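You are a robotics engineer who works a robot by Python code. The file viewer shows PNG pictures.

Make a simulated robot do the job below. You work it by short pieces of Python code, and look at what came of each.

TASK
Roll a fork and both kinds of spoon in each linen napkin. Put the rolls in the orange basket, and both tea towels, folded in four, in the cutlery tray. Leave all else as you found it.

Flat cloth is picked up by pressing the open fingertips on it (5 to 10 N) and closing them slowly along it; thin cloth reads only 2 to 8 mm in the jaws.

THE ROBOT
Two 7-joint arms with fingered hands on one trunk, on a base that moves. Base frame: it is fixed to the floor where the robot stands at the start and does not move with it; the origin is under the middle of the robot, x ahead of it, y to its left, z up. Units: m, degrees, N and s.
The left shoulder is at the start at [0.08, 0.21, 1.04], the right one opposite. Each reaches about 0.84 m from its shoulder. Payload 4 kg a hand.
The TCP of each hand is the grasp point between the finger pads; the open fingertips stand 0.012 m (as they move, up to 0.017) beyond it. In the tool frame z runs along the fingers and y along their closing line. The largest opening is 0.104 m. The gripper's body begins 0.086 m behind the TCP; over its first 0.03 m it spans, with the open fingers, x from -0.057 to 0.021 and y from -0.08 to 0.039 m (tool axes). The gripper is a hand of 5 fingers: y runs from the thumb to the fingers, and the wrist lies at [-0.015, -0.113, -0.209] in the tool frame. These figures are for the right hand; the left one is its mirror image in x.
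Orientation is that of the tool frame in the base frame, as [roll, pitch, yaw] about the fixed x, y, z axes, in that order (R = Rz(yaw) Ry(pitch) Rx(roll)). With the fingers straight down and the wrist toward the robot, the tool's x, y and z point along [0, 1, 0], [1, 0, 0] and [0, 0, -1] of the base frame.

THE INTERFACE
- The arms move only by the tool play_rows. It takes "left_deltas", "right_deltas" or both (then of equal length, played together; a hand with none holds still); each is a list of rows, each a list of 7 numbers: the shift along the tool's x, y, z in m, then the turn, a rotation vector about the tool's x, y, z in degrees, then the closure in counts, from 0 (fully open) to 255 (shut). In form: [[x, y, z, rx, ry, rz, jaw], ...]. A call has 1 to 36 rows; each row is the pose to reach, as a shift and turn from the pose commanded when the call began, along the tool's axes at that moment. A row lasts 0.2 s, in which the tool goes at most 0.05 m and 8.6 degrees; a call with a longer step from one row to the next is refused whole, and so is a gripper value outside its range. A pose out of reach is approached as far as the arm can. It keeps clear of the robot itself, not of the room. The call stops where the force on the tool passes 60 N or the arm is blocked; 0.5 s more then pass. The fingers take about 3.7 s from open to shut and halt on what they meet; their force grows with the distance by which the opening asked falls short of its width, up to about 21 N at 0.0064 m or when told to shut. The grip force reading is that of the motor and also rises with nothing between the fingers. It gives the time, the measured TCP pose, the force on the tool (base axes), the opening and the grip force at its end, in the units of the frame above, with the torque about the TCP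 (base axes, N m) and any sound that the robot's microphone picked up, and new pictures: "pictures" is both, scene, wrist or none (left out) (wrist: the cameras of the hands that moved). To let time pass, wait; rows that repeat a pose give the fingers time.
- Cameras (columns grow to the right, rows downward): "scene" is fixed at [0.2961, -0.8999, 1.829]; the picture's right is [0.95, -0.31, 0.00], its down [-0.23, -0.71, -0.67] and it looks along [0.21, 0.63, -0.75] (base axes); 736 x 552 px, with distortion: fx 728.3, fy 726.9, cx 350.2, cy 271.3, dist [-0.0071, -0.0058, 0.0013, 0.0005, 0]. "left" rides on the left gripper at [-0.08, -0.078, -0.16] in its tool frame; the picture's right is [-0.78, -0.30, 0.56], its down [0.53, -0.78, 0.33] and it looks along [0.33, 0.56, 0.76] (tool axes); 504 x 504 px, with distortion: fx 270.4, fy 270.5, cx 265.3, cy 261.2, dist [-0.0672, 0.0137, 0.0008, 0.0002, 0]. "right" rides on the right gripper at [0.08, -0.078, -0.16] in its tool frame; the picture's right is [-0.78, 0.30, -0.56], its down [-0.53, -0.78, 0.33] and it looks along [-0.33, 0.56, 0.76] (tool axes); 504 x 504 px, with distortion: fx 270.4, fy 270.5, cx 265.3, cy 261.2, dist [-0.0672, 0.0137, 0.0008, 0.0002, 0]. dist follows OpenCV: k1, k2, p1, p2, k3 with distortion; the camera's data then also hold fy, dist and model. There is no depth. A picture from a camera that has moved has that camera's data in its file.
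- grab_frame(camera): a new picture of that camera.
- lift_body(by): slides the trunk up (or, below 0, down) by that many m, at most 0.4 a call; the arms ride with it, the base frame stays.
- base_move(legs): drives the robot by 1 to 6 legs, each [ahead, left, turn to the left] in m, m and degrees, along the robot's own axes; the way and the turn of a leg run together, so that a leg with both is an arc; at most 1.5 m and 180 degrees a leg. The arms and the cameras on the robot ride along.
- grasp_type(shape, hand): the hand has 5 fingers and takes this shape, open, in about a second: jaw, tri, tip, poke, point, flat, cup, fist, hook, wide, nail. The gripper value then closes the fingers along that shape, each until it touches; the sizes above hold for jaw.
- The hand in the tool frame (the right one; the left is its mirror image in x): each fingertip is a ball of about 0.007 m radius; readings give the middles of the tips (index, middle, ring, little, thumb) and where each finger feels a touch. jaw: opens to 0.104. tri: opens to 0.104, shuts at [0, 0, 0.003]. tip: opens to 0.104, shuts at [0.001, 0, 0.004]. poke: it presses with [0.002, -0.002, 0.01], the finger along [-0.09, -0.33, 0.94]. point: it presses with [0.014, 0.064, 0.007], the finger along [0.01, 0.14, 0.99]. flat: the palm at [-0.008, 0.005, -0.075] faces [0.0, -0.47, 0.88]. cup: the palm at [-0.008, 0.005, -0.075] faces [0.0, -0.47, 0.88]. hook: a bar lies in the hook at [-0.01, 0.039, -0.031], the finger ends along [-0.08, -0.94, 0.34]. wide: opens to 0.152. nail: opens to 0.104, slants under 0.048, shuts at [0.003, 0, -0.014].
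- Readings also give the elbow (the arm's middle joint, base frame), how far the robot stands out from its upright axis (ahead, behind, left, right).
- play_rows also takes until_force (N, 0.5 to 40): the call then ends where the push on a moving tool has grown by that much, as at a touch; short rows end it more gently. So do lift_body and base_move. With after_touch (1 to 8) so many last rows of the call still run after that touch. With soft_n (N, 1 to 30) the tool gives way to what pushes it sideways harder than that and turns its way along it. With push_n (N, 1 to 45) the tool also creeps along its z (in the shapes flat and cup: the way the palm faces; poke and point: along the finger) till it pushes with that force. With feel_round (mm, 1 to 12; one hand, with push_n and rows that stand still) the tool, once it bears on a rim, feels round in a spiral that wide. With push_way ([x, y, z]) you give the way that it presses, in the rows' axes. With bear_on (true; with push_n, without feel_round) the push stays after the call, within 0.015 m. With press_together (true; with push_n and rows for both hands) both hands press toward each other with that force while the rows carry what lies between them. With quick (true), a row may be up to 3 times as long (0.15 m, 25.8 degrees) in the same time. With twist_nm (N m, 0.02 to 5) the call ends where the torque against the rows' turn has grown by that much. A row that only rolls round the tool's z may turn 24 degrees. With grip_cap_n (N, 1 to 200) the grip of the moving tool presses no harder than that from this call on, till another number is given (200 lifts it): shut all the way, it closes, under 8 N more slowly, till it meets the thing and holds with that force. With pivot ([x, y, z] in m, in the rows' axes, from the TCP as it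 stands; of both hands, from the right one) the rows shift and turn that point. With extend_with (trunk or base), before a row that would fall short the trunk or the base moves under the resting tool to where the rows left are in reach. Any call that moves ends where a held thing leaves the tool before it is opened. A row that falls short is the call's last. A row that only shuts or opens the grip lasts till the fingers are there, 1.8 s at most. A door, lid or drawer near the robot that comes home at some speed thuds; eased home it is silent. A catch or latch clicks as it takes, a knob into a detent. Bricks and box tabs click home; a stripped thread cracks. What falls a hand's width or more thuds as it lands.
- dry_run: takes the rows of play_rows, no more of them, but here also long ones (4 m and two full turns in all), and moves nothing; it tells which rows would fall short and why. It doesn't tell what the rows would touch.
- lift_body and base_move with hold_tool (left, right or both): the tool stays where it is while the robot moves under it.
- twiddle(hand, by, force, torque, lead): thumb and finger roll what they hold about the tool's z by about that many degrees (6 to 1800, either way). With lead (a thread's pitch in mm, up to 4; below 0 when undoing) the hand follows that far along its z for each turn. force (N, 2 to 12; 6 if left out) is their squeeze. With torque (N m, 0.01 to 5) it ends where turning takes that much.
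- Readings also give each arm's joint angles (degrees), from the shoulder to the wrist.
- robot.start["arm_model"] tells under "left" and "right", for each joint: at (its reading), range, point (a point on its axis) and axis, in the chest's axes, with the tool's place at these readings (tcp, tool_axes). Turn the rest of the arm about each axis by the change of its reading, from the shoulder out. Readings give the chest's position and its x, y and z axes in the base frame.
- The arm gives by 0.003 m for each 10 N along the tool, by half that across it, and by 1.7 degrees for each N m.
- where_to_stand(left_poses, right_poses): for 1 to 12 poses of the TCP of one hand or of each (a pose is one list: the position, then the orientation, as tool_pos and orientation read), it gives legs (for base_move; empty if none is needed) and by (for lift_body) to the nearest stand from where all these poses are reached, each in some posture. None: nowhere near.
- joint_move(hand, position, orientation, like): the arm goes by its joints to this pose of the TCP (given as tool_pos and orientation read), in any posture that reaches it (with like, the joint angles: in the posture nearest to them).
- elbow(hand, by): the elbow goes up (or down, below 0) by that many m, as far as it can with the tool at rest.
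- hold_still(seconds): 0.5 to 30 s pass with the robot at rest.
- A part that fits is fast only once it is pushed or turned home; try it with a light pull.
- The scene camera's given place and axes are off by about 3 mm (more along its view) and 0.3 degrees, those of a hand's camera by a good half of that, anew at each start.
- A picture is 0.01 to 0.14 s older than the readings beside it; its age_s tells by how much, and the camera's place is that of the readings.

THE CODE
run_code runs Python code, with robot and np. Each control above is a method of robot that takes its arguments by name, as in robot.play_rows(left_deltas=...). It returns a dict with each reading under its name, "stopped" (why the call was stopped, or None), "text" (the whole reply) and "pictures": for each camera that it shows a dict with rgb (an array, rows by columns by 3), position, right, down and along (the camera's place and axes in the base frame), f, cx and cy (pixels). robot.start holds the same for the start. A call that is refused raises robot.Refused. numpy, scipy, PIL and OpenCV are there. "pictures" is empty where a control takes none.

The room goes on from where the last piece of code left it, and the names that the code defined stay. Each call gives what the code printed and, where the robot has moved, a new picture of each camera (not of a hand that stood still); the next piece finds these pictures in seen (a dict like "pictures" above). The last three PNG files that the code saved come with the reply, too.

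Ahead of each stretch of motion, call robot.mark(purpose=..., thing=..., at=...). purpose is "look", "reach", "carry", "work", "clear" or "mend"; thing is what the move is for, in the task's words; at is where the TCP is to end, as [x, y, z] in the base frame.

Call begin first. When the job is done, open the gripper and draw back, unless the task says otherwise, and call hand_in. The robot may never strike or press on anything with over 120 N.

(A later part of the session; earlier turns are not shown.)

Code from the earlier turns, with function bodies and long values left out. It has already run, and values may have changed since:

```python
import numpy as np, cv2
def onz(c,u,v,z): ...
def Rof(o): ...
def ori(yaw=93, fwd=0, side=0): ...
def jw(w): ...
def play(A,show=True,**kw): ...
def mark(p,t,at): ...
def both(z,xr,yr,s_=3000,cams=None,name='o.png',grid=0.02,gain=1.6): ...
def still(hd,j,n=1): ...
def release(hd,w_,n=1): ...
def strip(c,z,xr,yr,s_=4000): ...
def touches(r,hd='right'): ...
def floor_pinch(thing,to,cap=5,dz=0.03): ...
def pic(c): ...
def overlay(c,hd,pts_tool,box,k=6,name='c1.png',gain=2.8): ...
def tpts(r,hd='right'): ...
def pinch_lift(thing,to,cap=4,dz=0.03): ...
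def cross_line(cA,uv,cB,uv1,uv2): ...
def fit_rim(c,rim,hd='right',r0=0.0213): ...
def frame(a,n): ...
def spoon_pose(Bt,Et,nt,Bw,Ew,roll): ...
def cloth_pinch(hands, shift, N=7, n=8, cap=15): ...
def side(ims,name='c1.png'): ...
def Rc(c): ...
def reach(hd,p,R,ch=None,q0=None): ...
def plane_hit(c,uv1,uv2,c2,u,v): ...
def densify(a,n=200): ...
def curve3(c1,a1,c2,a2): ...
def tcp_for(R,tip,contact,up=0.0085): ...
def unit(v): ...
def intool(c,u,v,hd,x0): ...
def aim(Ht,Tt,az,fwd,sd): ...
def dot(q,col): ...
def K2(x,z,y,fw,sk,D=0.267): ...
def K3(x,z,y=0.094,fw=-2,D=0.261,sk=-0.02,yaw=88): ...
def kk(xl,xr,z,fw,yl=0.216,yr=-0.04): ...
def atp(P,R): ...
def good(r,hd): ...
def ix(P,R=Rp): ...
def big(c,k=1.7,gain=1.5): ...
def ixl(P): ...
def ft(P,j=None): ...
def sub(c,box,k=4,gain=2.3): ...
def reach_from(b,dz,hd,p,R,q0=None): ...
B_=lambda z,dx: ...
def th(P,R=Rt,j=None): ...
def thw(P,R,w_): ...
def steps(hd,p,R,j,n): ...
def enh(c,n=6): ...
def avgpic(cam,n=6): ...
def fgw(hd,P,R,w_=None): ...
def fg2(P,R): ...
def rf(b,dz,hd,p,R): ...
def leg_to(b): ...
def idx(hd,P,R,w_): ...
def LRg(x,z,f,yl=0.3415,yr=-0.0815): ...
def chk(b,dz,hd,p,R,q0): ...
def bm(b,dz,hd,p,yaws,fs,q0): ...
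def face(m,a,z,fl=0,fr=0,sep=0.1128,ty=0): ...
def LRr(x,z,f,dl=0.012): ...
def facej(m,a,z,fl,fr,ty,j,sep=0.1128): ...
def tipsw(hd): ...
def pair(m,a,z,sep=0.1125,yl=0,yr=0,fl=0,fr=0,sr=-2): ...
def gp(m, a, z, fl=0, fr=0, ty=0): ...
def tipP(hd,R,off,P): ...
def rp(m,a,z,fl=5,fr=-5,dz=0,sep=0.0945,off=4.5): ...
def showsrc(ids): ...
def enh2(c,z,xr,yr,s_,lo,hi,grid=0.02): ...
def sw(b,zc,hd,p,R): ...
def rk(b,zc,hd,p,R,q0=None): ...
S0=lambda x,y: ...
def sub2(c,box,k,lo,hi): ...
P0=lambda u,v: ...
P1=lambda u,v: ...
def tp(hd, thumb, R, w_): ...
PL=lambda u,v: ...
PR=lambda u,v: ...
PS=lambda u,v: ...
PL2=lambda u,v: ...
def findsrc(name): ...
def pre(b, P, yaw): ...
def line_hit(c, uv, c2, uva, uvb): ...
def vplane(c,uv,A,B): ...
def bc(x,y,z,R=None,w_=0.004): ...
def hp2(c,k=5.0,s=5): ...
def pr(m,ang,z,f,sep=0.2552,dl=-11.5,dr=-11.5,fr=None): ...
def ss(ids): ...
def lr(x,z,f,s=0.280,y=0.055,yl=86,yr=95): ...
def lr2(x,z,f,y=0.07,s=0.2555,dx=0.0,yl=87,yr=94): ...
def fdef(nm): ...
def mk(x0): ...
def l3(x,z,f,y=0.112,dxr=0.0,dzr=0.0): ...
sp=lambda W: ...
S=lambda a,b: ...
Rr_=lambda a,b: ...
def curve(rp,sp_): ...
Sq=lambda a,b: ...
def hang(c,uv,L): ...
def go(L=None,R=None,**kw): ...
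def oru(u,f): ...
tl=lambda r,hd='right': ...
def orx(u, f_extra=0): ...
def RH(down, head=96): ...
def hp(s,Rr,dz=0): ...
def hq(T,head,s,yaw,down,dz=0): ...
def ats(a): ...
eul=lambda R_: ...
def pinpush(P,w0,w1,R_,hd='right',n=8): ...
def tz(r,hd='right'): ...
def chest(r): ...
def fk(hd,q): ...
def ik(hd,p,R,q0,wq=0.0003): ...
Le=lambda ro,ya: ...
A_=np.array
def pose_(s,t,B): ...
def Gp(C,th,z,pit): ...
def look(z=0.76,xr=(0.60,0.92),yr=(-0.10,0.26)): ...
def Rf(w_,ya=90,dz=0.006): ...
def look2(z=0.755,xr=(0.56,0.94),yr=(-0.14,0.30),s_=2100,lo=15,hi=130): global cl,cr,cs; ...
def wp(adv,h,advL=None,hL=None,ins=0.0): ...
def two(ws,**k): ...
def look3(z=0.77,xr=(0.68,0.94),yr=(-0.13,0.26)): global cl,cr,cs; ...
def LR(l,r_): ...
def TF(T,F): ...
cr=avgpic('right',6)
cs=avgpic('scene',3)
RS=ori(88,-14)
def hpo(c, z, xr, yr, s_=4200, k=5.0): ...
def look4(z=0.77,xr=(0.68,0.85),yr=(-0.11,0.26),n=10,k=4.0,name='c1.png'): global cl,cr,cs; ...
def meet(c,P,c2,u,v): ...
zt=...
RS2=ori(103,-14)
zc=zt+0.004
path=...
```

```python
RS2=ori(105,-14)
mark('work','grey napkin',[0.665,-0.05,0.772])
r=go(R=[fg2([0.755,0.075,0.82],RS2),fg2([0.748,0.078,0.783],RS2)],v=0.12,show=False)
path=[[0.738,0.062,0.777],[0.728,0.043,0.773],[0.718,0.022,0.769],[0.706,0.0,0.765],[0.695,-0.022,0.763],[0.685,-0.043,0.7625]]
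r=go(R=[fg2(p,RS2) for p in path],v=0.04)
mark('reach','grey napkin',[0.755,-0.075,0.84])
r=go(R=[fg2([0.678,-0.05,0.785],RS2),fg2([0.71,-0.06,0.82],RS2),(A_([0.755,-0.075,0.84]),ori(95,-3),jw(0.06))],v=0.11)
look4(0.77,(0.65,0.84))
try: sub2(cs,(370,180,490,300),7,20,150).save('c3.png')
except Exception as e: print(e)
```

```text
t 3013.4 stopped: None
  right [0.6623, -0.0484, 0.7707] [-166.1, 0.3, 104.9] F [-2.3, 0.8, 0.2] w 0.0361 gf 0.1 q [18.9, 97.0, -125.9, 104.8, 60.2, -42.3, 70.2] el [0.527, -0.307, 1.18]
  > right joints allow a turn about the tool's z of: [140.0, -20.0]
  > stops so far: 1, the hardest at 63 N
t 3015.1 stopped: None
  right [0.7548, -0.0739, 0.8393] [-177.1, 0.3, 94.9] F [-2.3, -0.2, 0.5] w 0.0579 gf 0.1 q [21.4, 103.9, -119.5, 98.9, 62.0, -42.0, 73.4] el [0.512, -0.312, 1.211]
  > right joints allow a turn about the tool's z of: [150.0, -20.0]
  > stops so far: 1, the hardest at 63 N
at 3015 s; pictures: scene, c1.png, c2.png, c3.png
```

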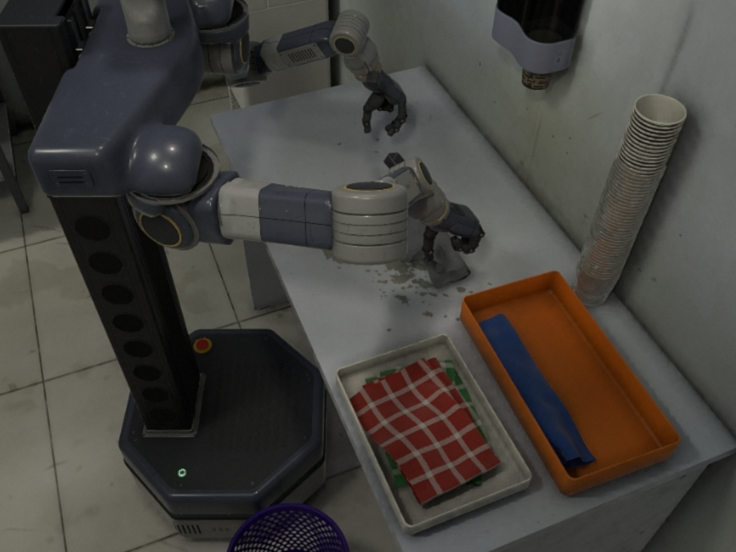

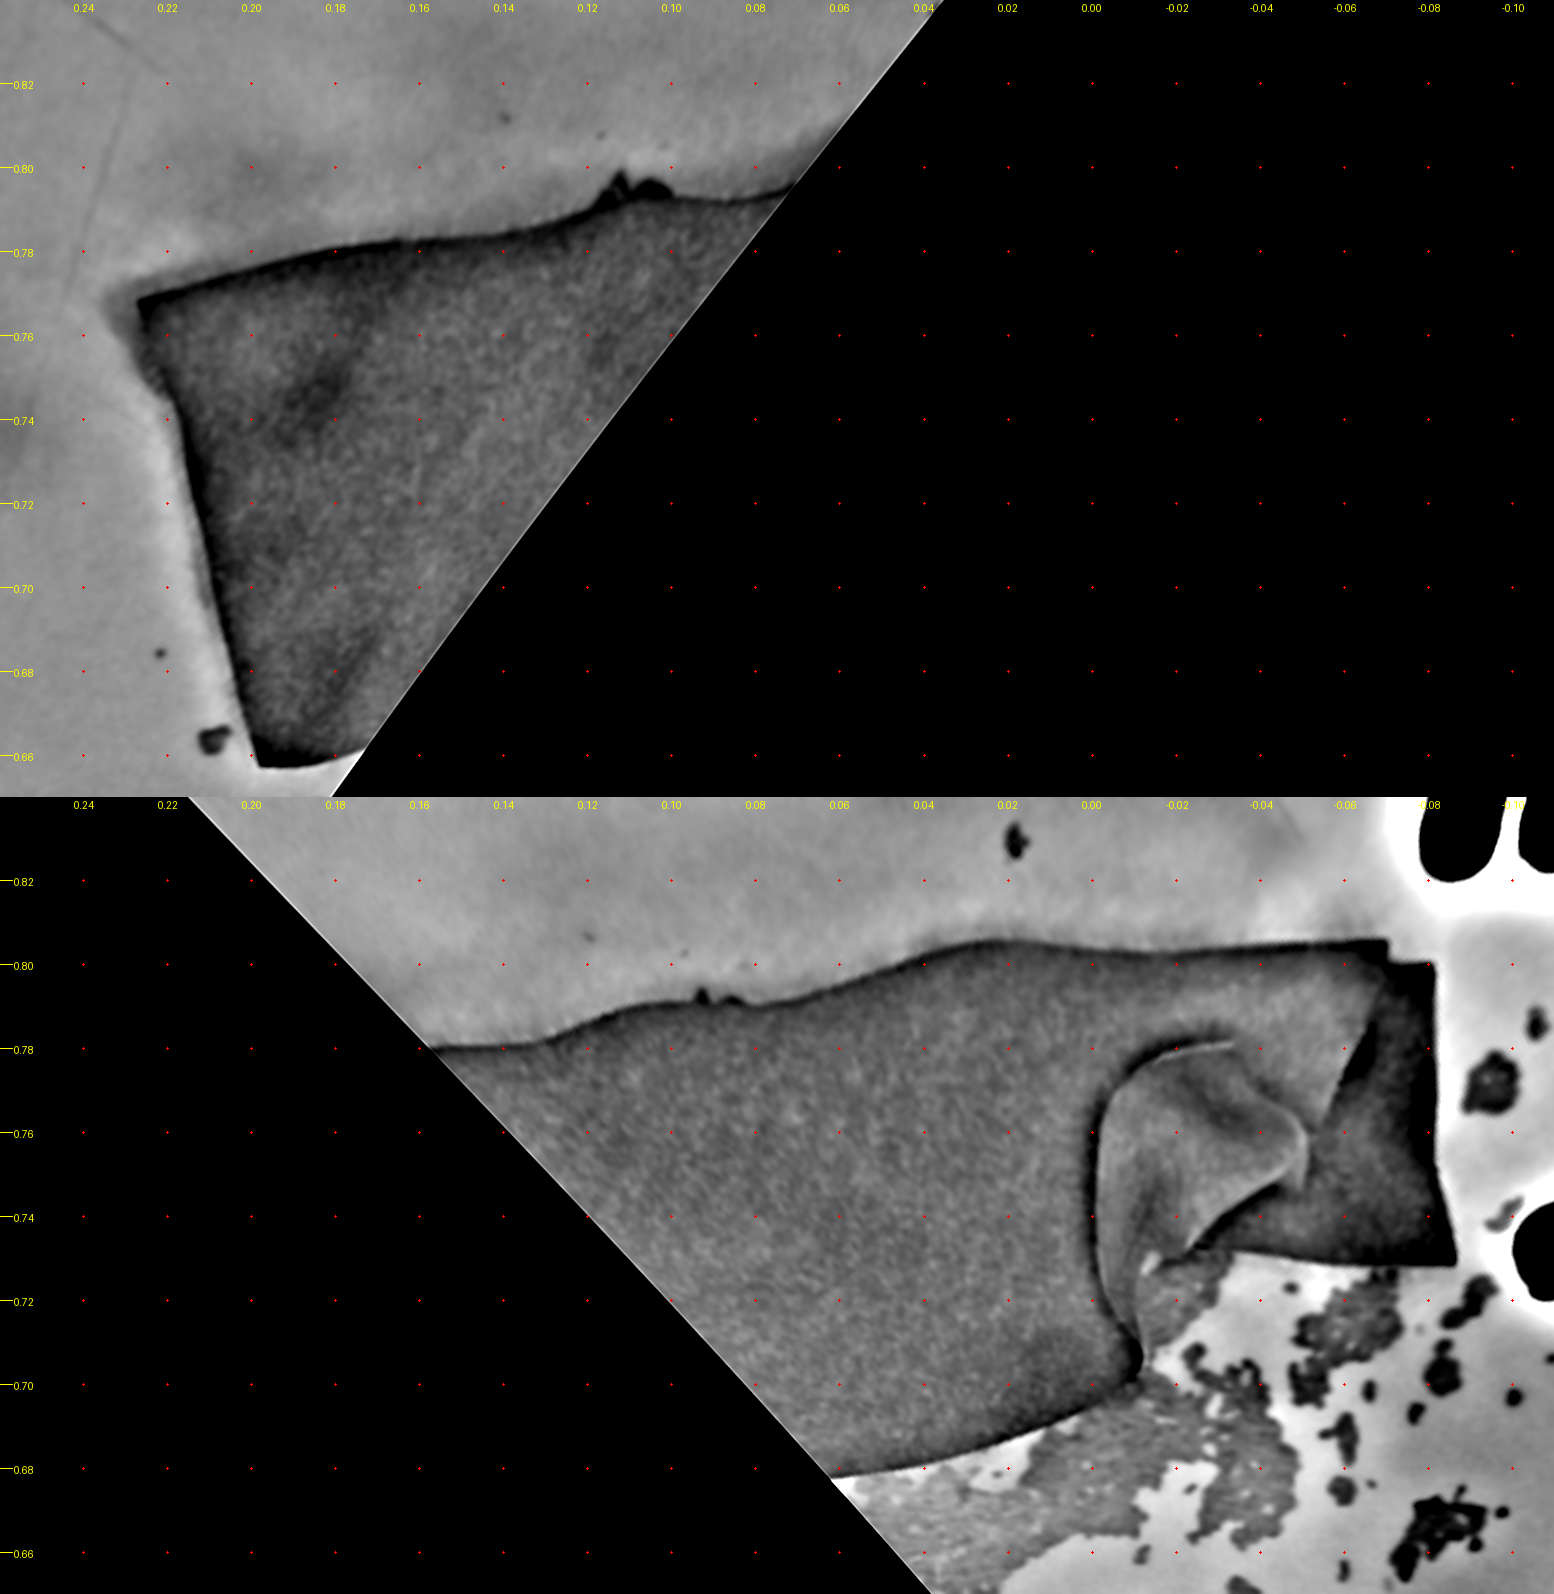

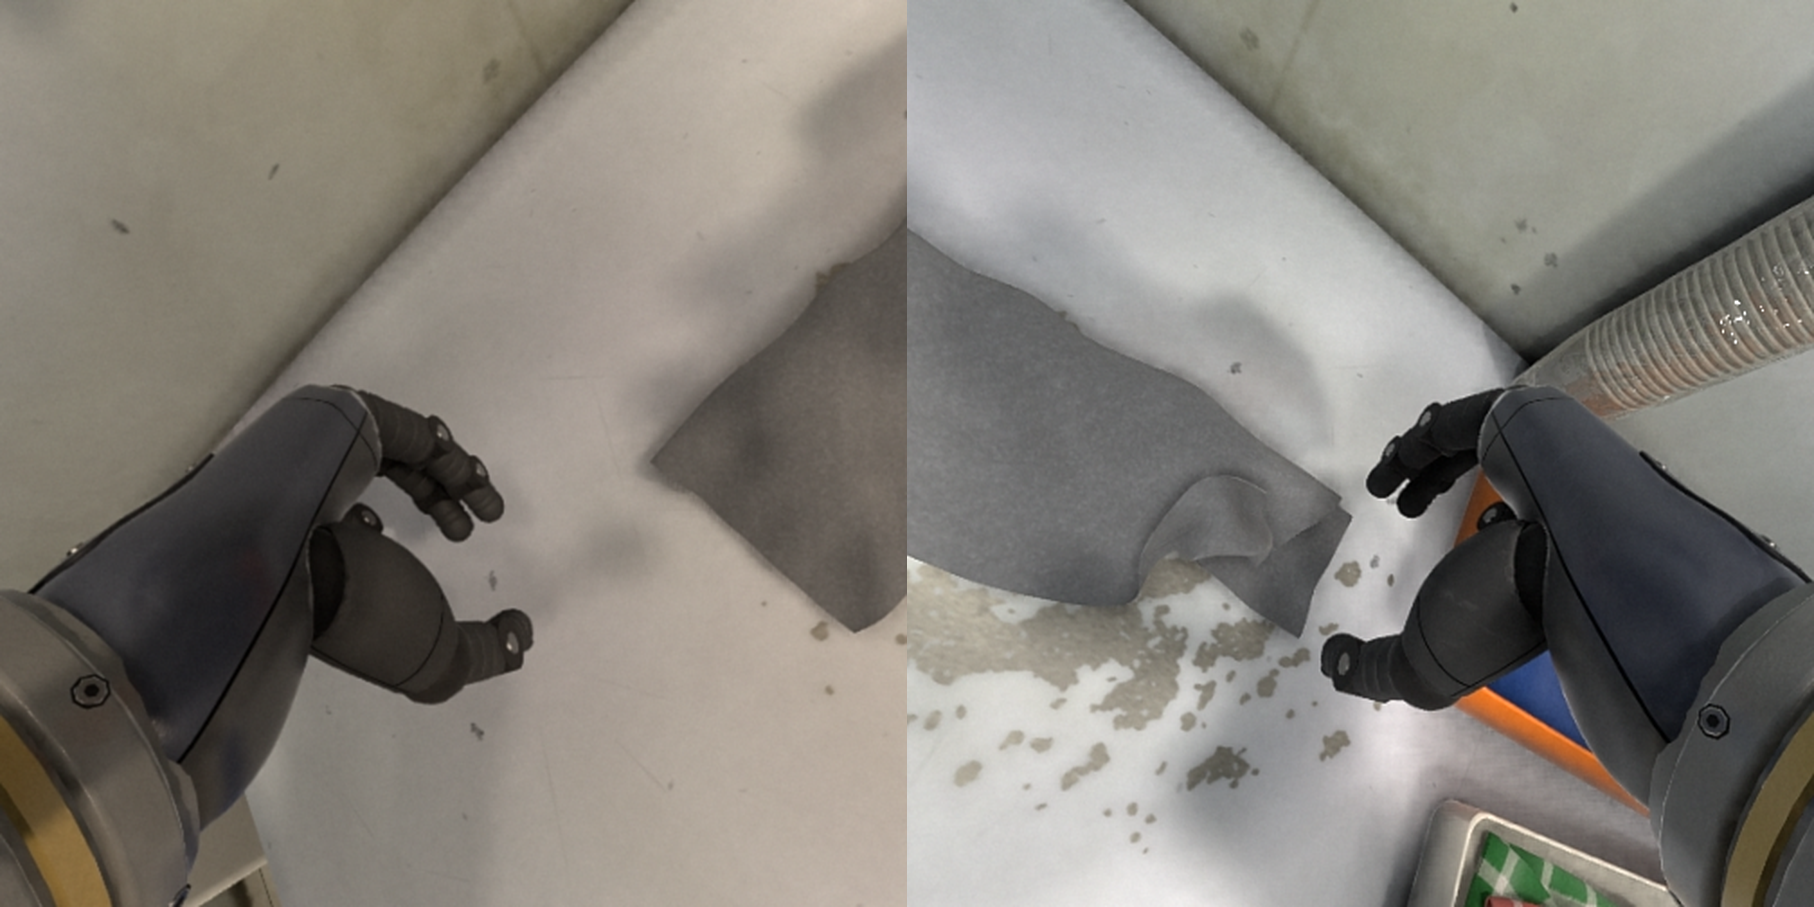

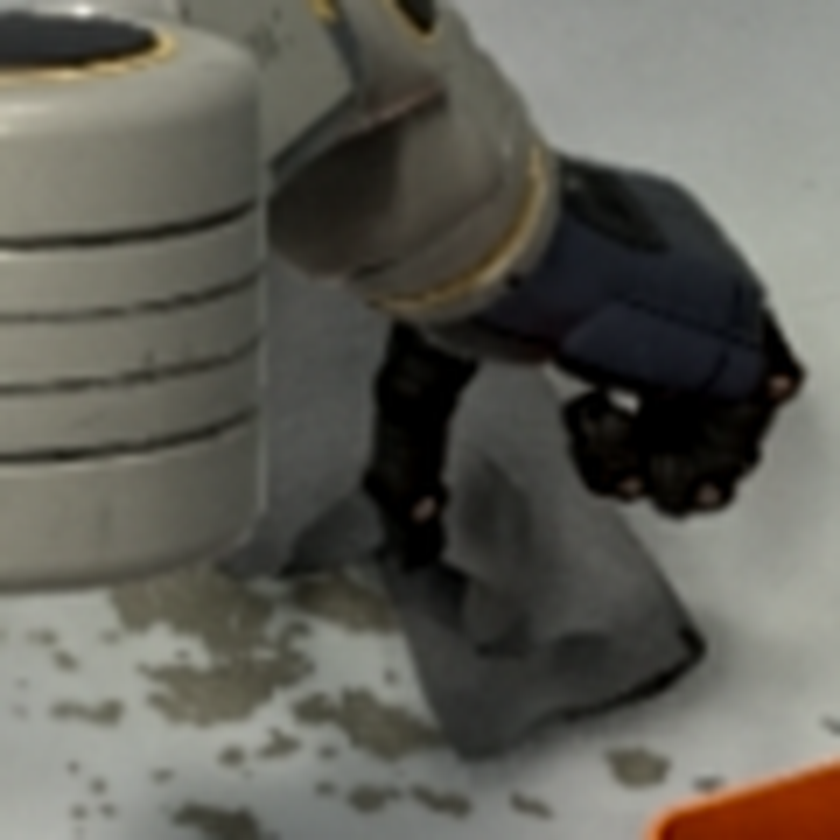

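```python
mark('work','grey napkin',[0.668,-0.065,0.772])
r=go(R=[fg2([0.787,0.018,0.82],RS2),fg2([0.784,0.014,0.796],RS2)],v=0.11,show=False)
path=[[0.770,-0.004,0.793],[0.752,-0.022,0.787],[0.732,-0.036,0.779],[0.712,-0.046,0.768],[0.690,-0.053,0.763]]
r=go(R=[fg2(p,RS2) for p in path],v=0.045)
mark('reach','grey napkin roll',[0.765,-0.045,0.825])
RL=ori(111,0.5);RR=ori(94,0.5)
PL=A_([0.740,0.192,0.766]);PR=A_([0.767,-0.044,0.766])
Lw=[fg2([0.775,0.29,0.845],RS),(A_([0.745,0.25,0.84]),ori(100,-6),jw(0.06)),(PL+[0,0.012,0.06],RL,jw(0.086))]
Rw=[fg2([0.683,-0.056,0.787],RS2),(A_([0.71,-0.055,0.825]),ori(100,-7),jw(0.06)),(PR+[0,-0.008,0.06],RR,jw(0.088))]
go(L=Lw+[(PL,RL,jw(0.086))],R=Rw+[(PR,RR,jw(0.088))],v=0.1,dry=True)
r=go(L=Lw,R=Rw,v=0.1)
look4(0.765,(0.64,0.84))
try: sub2(cs,(370,180,490,300),7,20,150).save('c3.png')
except Exception as e: print(e)
```

```text
t 3018.2 stopped: None
  right [0.6666, -0.0586, 0.7717] [-166.1, 0.3, 104.8] F [-1.7, 2.0, -1.0] w 0.0339 gf 0.1 q [20.4, 98.0, -125.9, 104.4, 62.0, -41.1, 67.7] el [0.521, -0.312, 1.182]
  > right joints allow a turn about the tool's z of: [140.0, -10.0]
  > stops so far: 1, the hardest at 63 N
10 rows; every row is in reach
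left fingertips at the last pose, as now bent (base frame): [[0.767, 0.193, 0.761], [0.76, 0.21, 0.761], [0.724, 0.213, 0.82], [0.718, 0.223, 0.827], [0.716, 0.183, 0.762]]
right fingertips at the last pose, as now bent (base frame): [[0.791, -0.033, 0.762], [0.793, -0.051, 0.762], [0.761, -0.069, 0.821], [0.761, -0.08, 0.827], [0.741, -0.046, 0.762]]
t 3020.5 stopped: None
  left [0.7395, 0.204, 0.8246] [179.6, 0.1, 110.9] F [-1.5, 0.0, 0.0] w 0.0873 gf 0.0 q [63.8, 38.8, -93.6, 125.0, 3.0, -109.7, 75.3] el [0.546, 0.433, 0.896]
  right [0.7665, -0.0518, 0.8253] [179.5, 0.1, 93.8] F [-3.0, 0.9, -2.0] w 0.0913 gf 0.0 q [18.1, 99.0, -119.2, 97.6, 51.8, -45.1, 81.7] el [0.528, -0.303, 1.186]
  > left joints allow a turn about the tool's z of: [270.0, 0.0]
  > right joints allow a turn about the tool's z of: [140.0, -20.0]
  > stops so far: 1, the hardest at 63 N
at 3020 s; pictures: scene, right, left, c1.png, c2.png, c3.png
```

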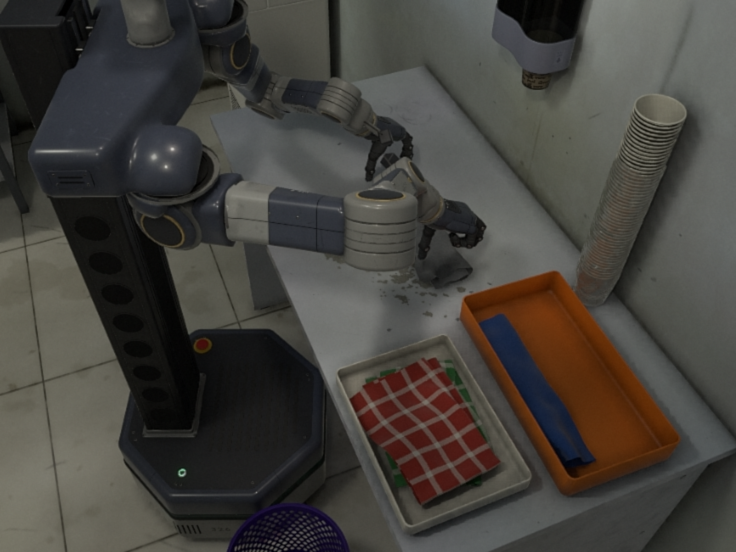

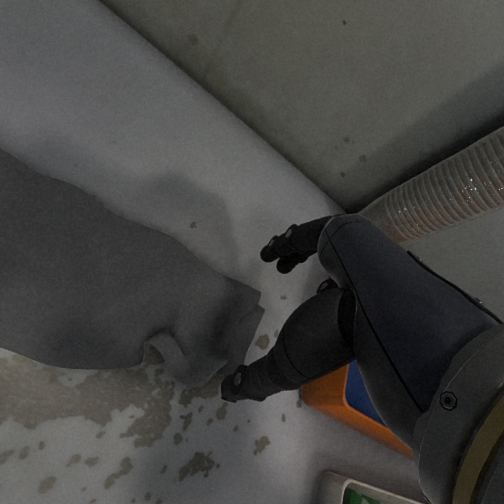

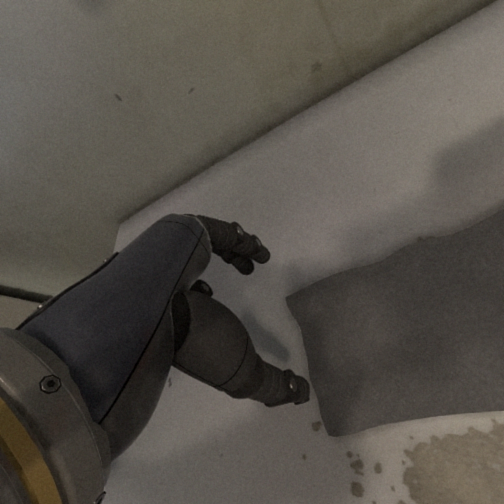

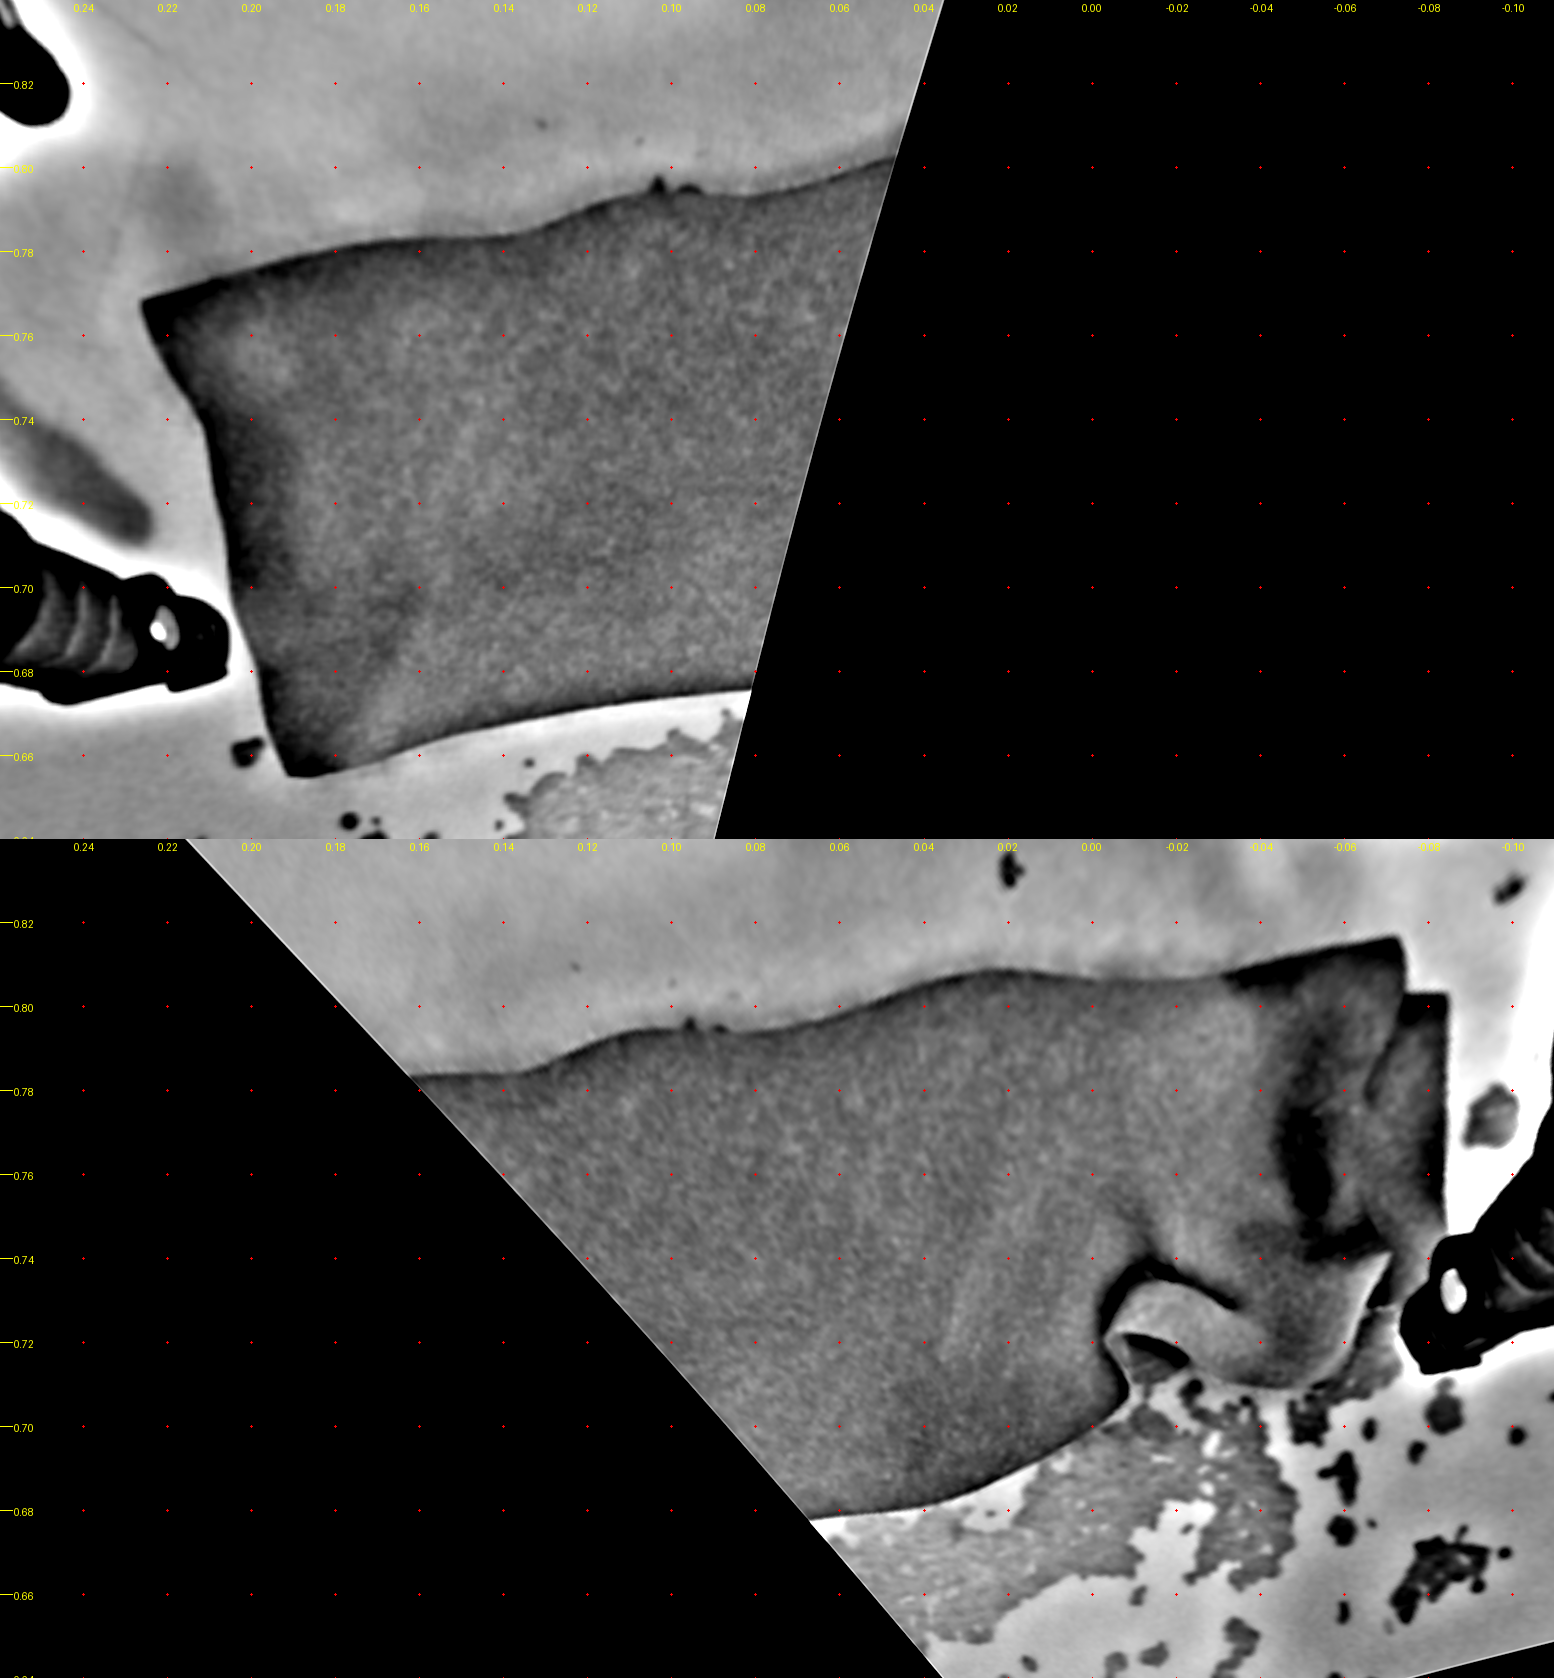

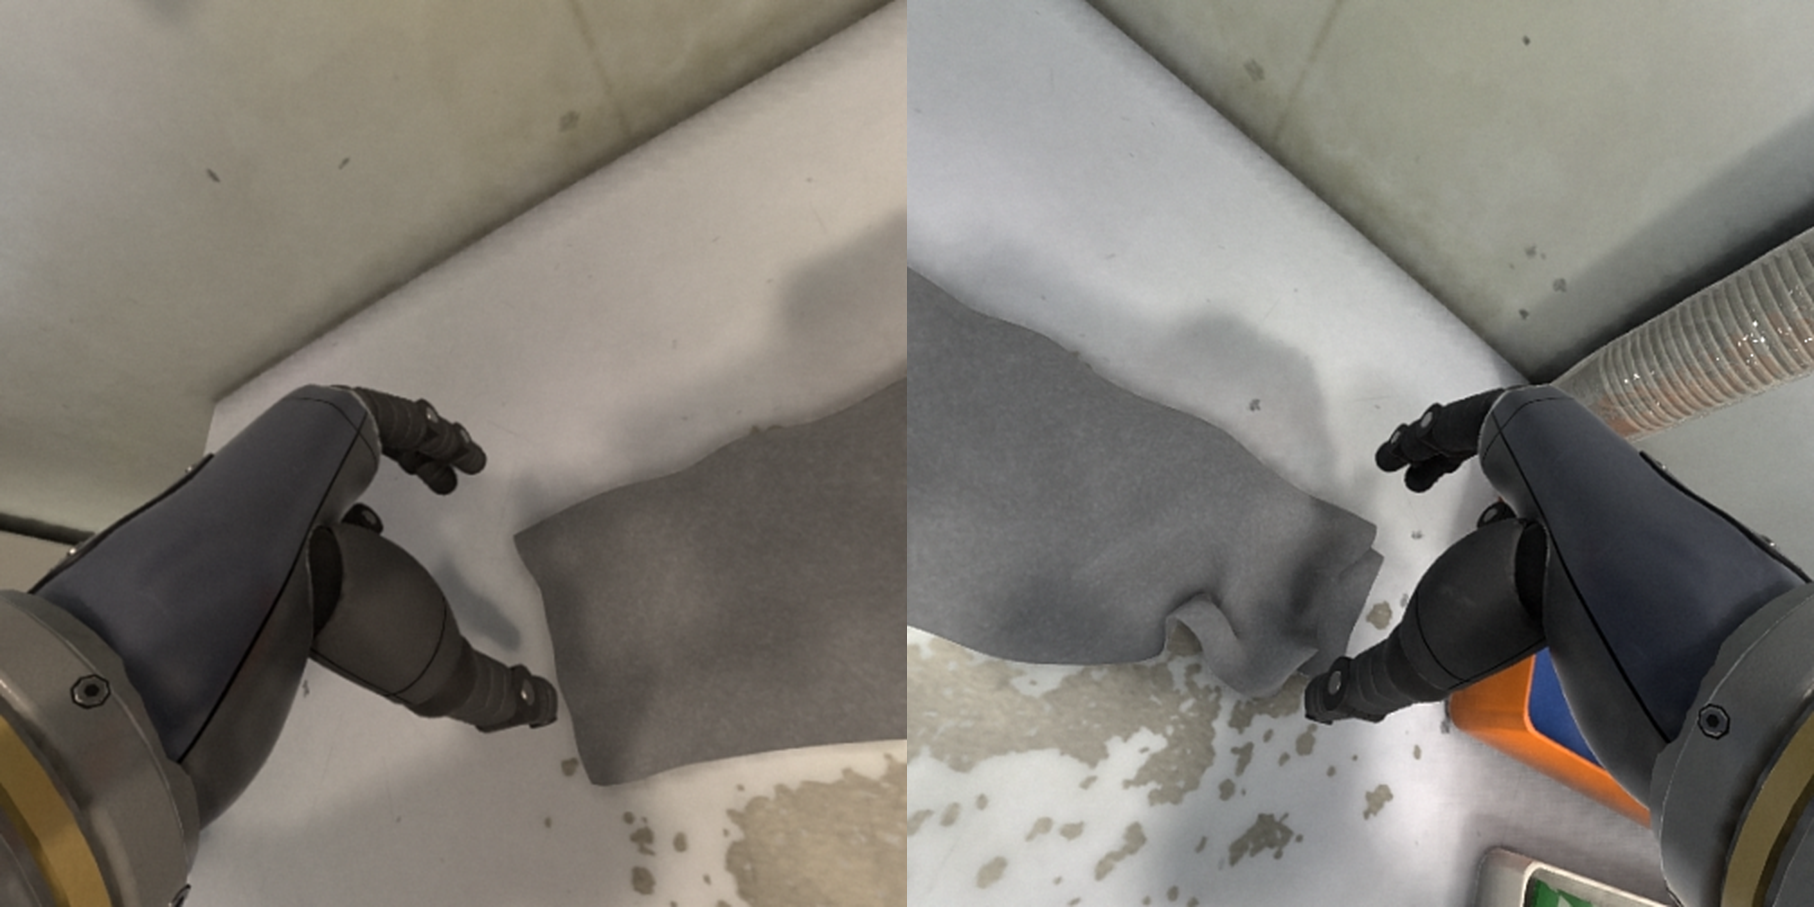

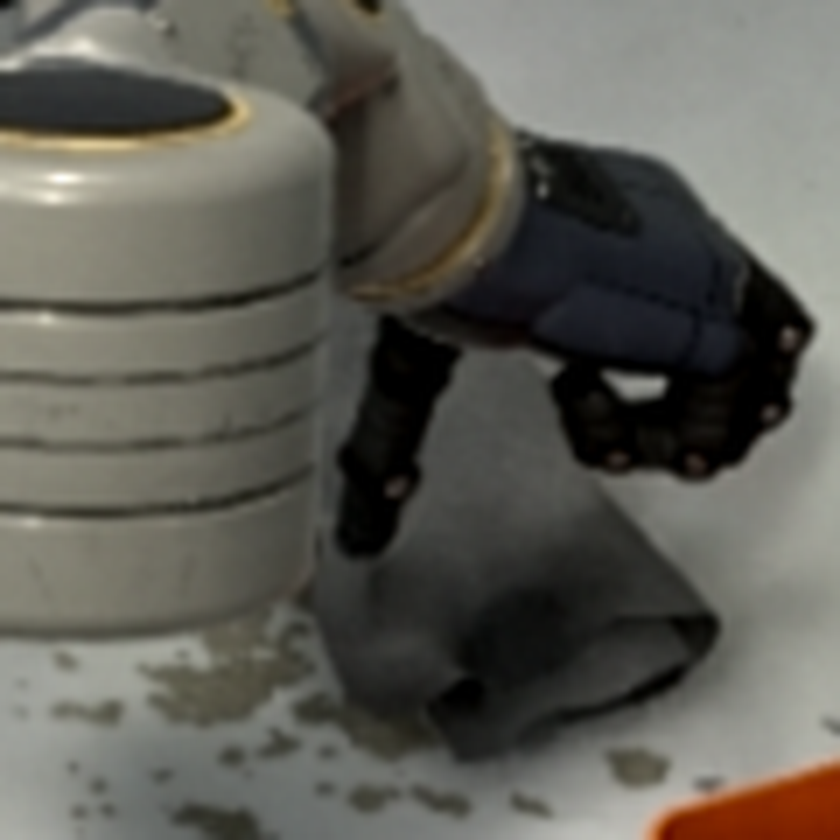

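```python
RL=ori(110,0.5);RR=ori(94,0.5)
PL=A_([0.741,0.190,0.7655]);PR=A_([0.769,-0.047,0.7655])
mark('reach','grey napkin roll',list(PR))
r=go(L=[(PL+[0,0.002,0.025],RL,jw(0.086)),(PL,RL,jw(0.086))],R=[(PR+[0,-0.002,0.025],RR,jw(0.088)),(PR,RR,jw(0.088))],v=0.07,show=False);print(r['stopped'])
mark('work','grey napkin roll',[0.776,-0.047,0.762])
r=cloth_pinch(['left','right'],{'left':0.004*RL.apply([0,1,0]),'right':0.007*RR.apply([0,1,0])},N=7,n=17,cap=20)
print(good(r,'left'),good(r,'right'))
look4(0.77,(0.64,0.84))
try: sub2(cs,(370,180,490,300),7,20,150).save('c3.png')
except Exception as e: print(e)
```

```text
None
t 3023.5 stopped: None
  left [0.741, 0.191, 0.7615] [179.7, 0.1, 110.0] F [0.5, 0.6, 8.2] w 0.0867 gf 0.0 q [70.5, 35.2, -107.2, 116.7, -3.3, -97.7, 79.8] el [0.522, 0.436, 0.89]
  right [0.7703, -0.0471, 0.7616] [179.5, 0.1, 93.9] F [-2.1, 1.4, 7.5] w 0.0823 gf 0.3 q [15.5, 88.1, -123.0, 90.7, 40.8, -43.6, 85.6] el [0.541, -0.295, 1.133]
  > left_mean force: [0.04, 0.63, 5.15]
  > left_touch: [-, [0.0118, 0.0514, 0.0122], -, -, -]
  > right_mean force: [-1.96, 1.05, 4.92]
  > right_touch: [-, [-0.011, 0.0481, 0.0115], -, -, -]
  > left joints allow a turn about the tool's z of: [80.0, -30.0]
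  > right joints allow a turn about the tool's z of: [160.0, -30.0]
  > stops so far: 1, the hardest at 63 N
t 3034.4 stopped: None
  left [0.7453, 0.1924, 0.7611] [179.2, 0.2, 110.0] F [-1.6, -0.7, 7.9] w 0.0086 gf 20.4 q [70.6, 35.3, -107.0, 116.1, -3.6, -96.8, 79.5] el [0.522, 0.437, 0.89]
  right [0.7768, -0.0465, 0.7613] [179.2, 0.1, 93.9] F [-3.1, 0.0, 7.6] w 0.0106 gf 20.1 q [15.2, 87.5, -122.4, 89.2, 41.3, -43.2, 84.3] el [0.542, -0.294, 1.129]
  > left_mean force: [-1.38, -0.72, 7.38]
  > left_touch: [[-0.0062, 0.0135, 0.0104], -, -, -, -]
  > right_mean force: [-3.36, 0.14, 7.33]
  > left joints allow a turn about the tool's z of: [80.0, -30.0]
  > right joints allow a turn about the tool's z of: [150.0, -30.0]
  > stops so far: 1, the hardest at 63 N
left [[-0.0089, 0.0109, 0.0032], [0.0086, 0.0093, 0.0035], [0.0246, -0.0057, -0.0657], [0.0372, -0.0059, -0.0711], [-0.0024, -0.0034, 0.0011]]
right [[0.0084, 0.0119, 0.0033], [-0.0088, 0.0114, 0.0029], [-0.0249, -0.0042, -0.0649], [-0.0384, -0.0054, -0.0708], [0.0018, -0.0051, 0.0007]]
(0.0158, 0.0158) (0.0184, 0.0184)
at 3034 s; pictures: scene, right, left, c1.png, c2.png, c3.png
```

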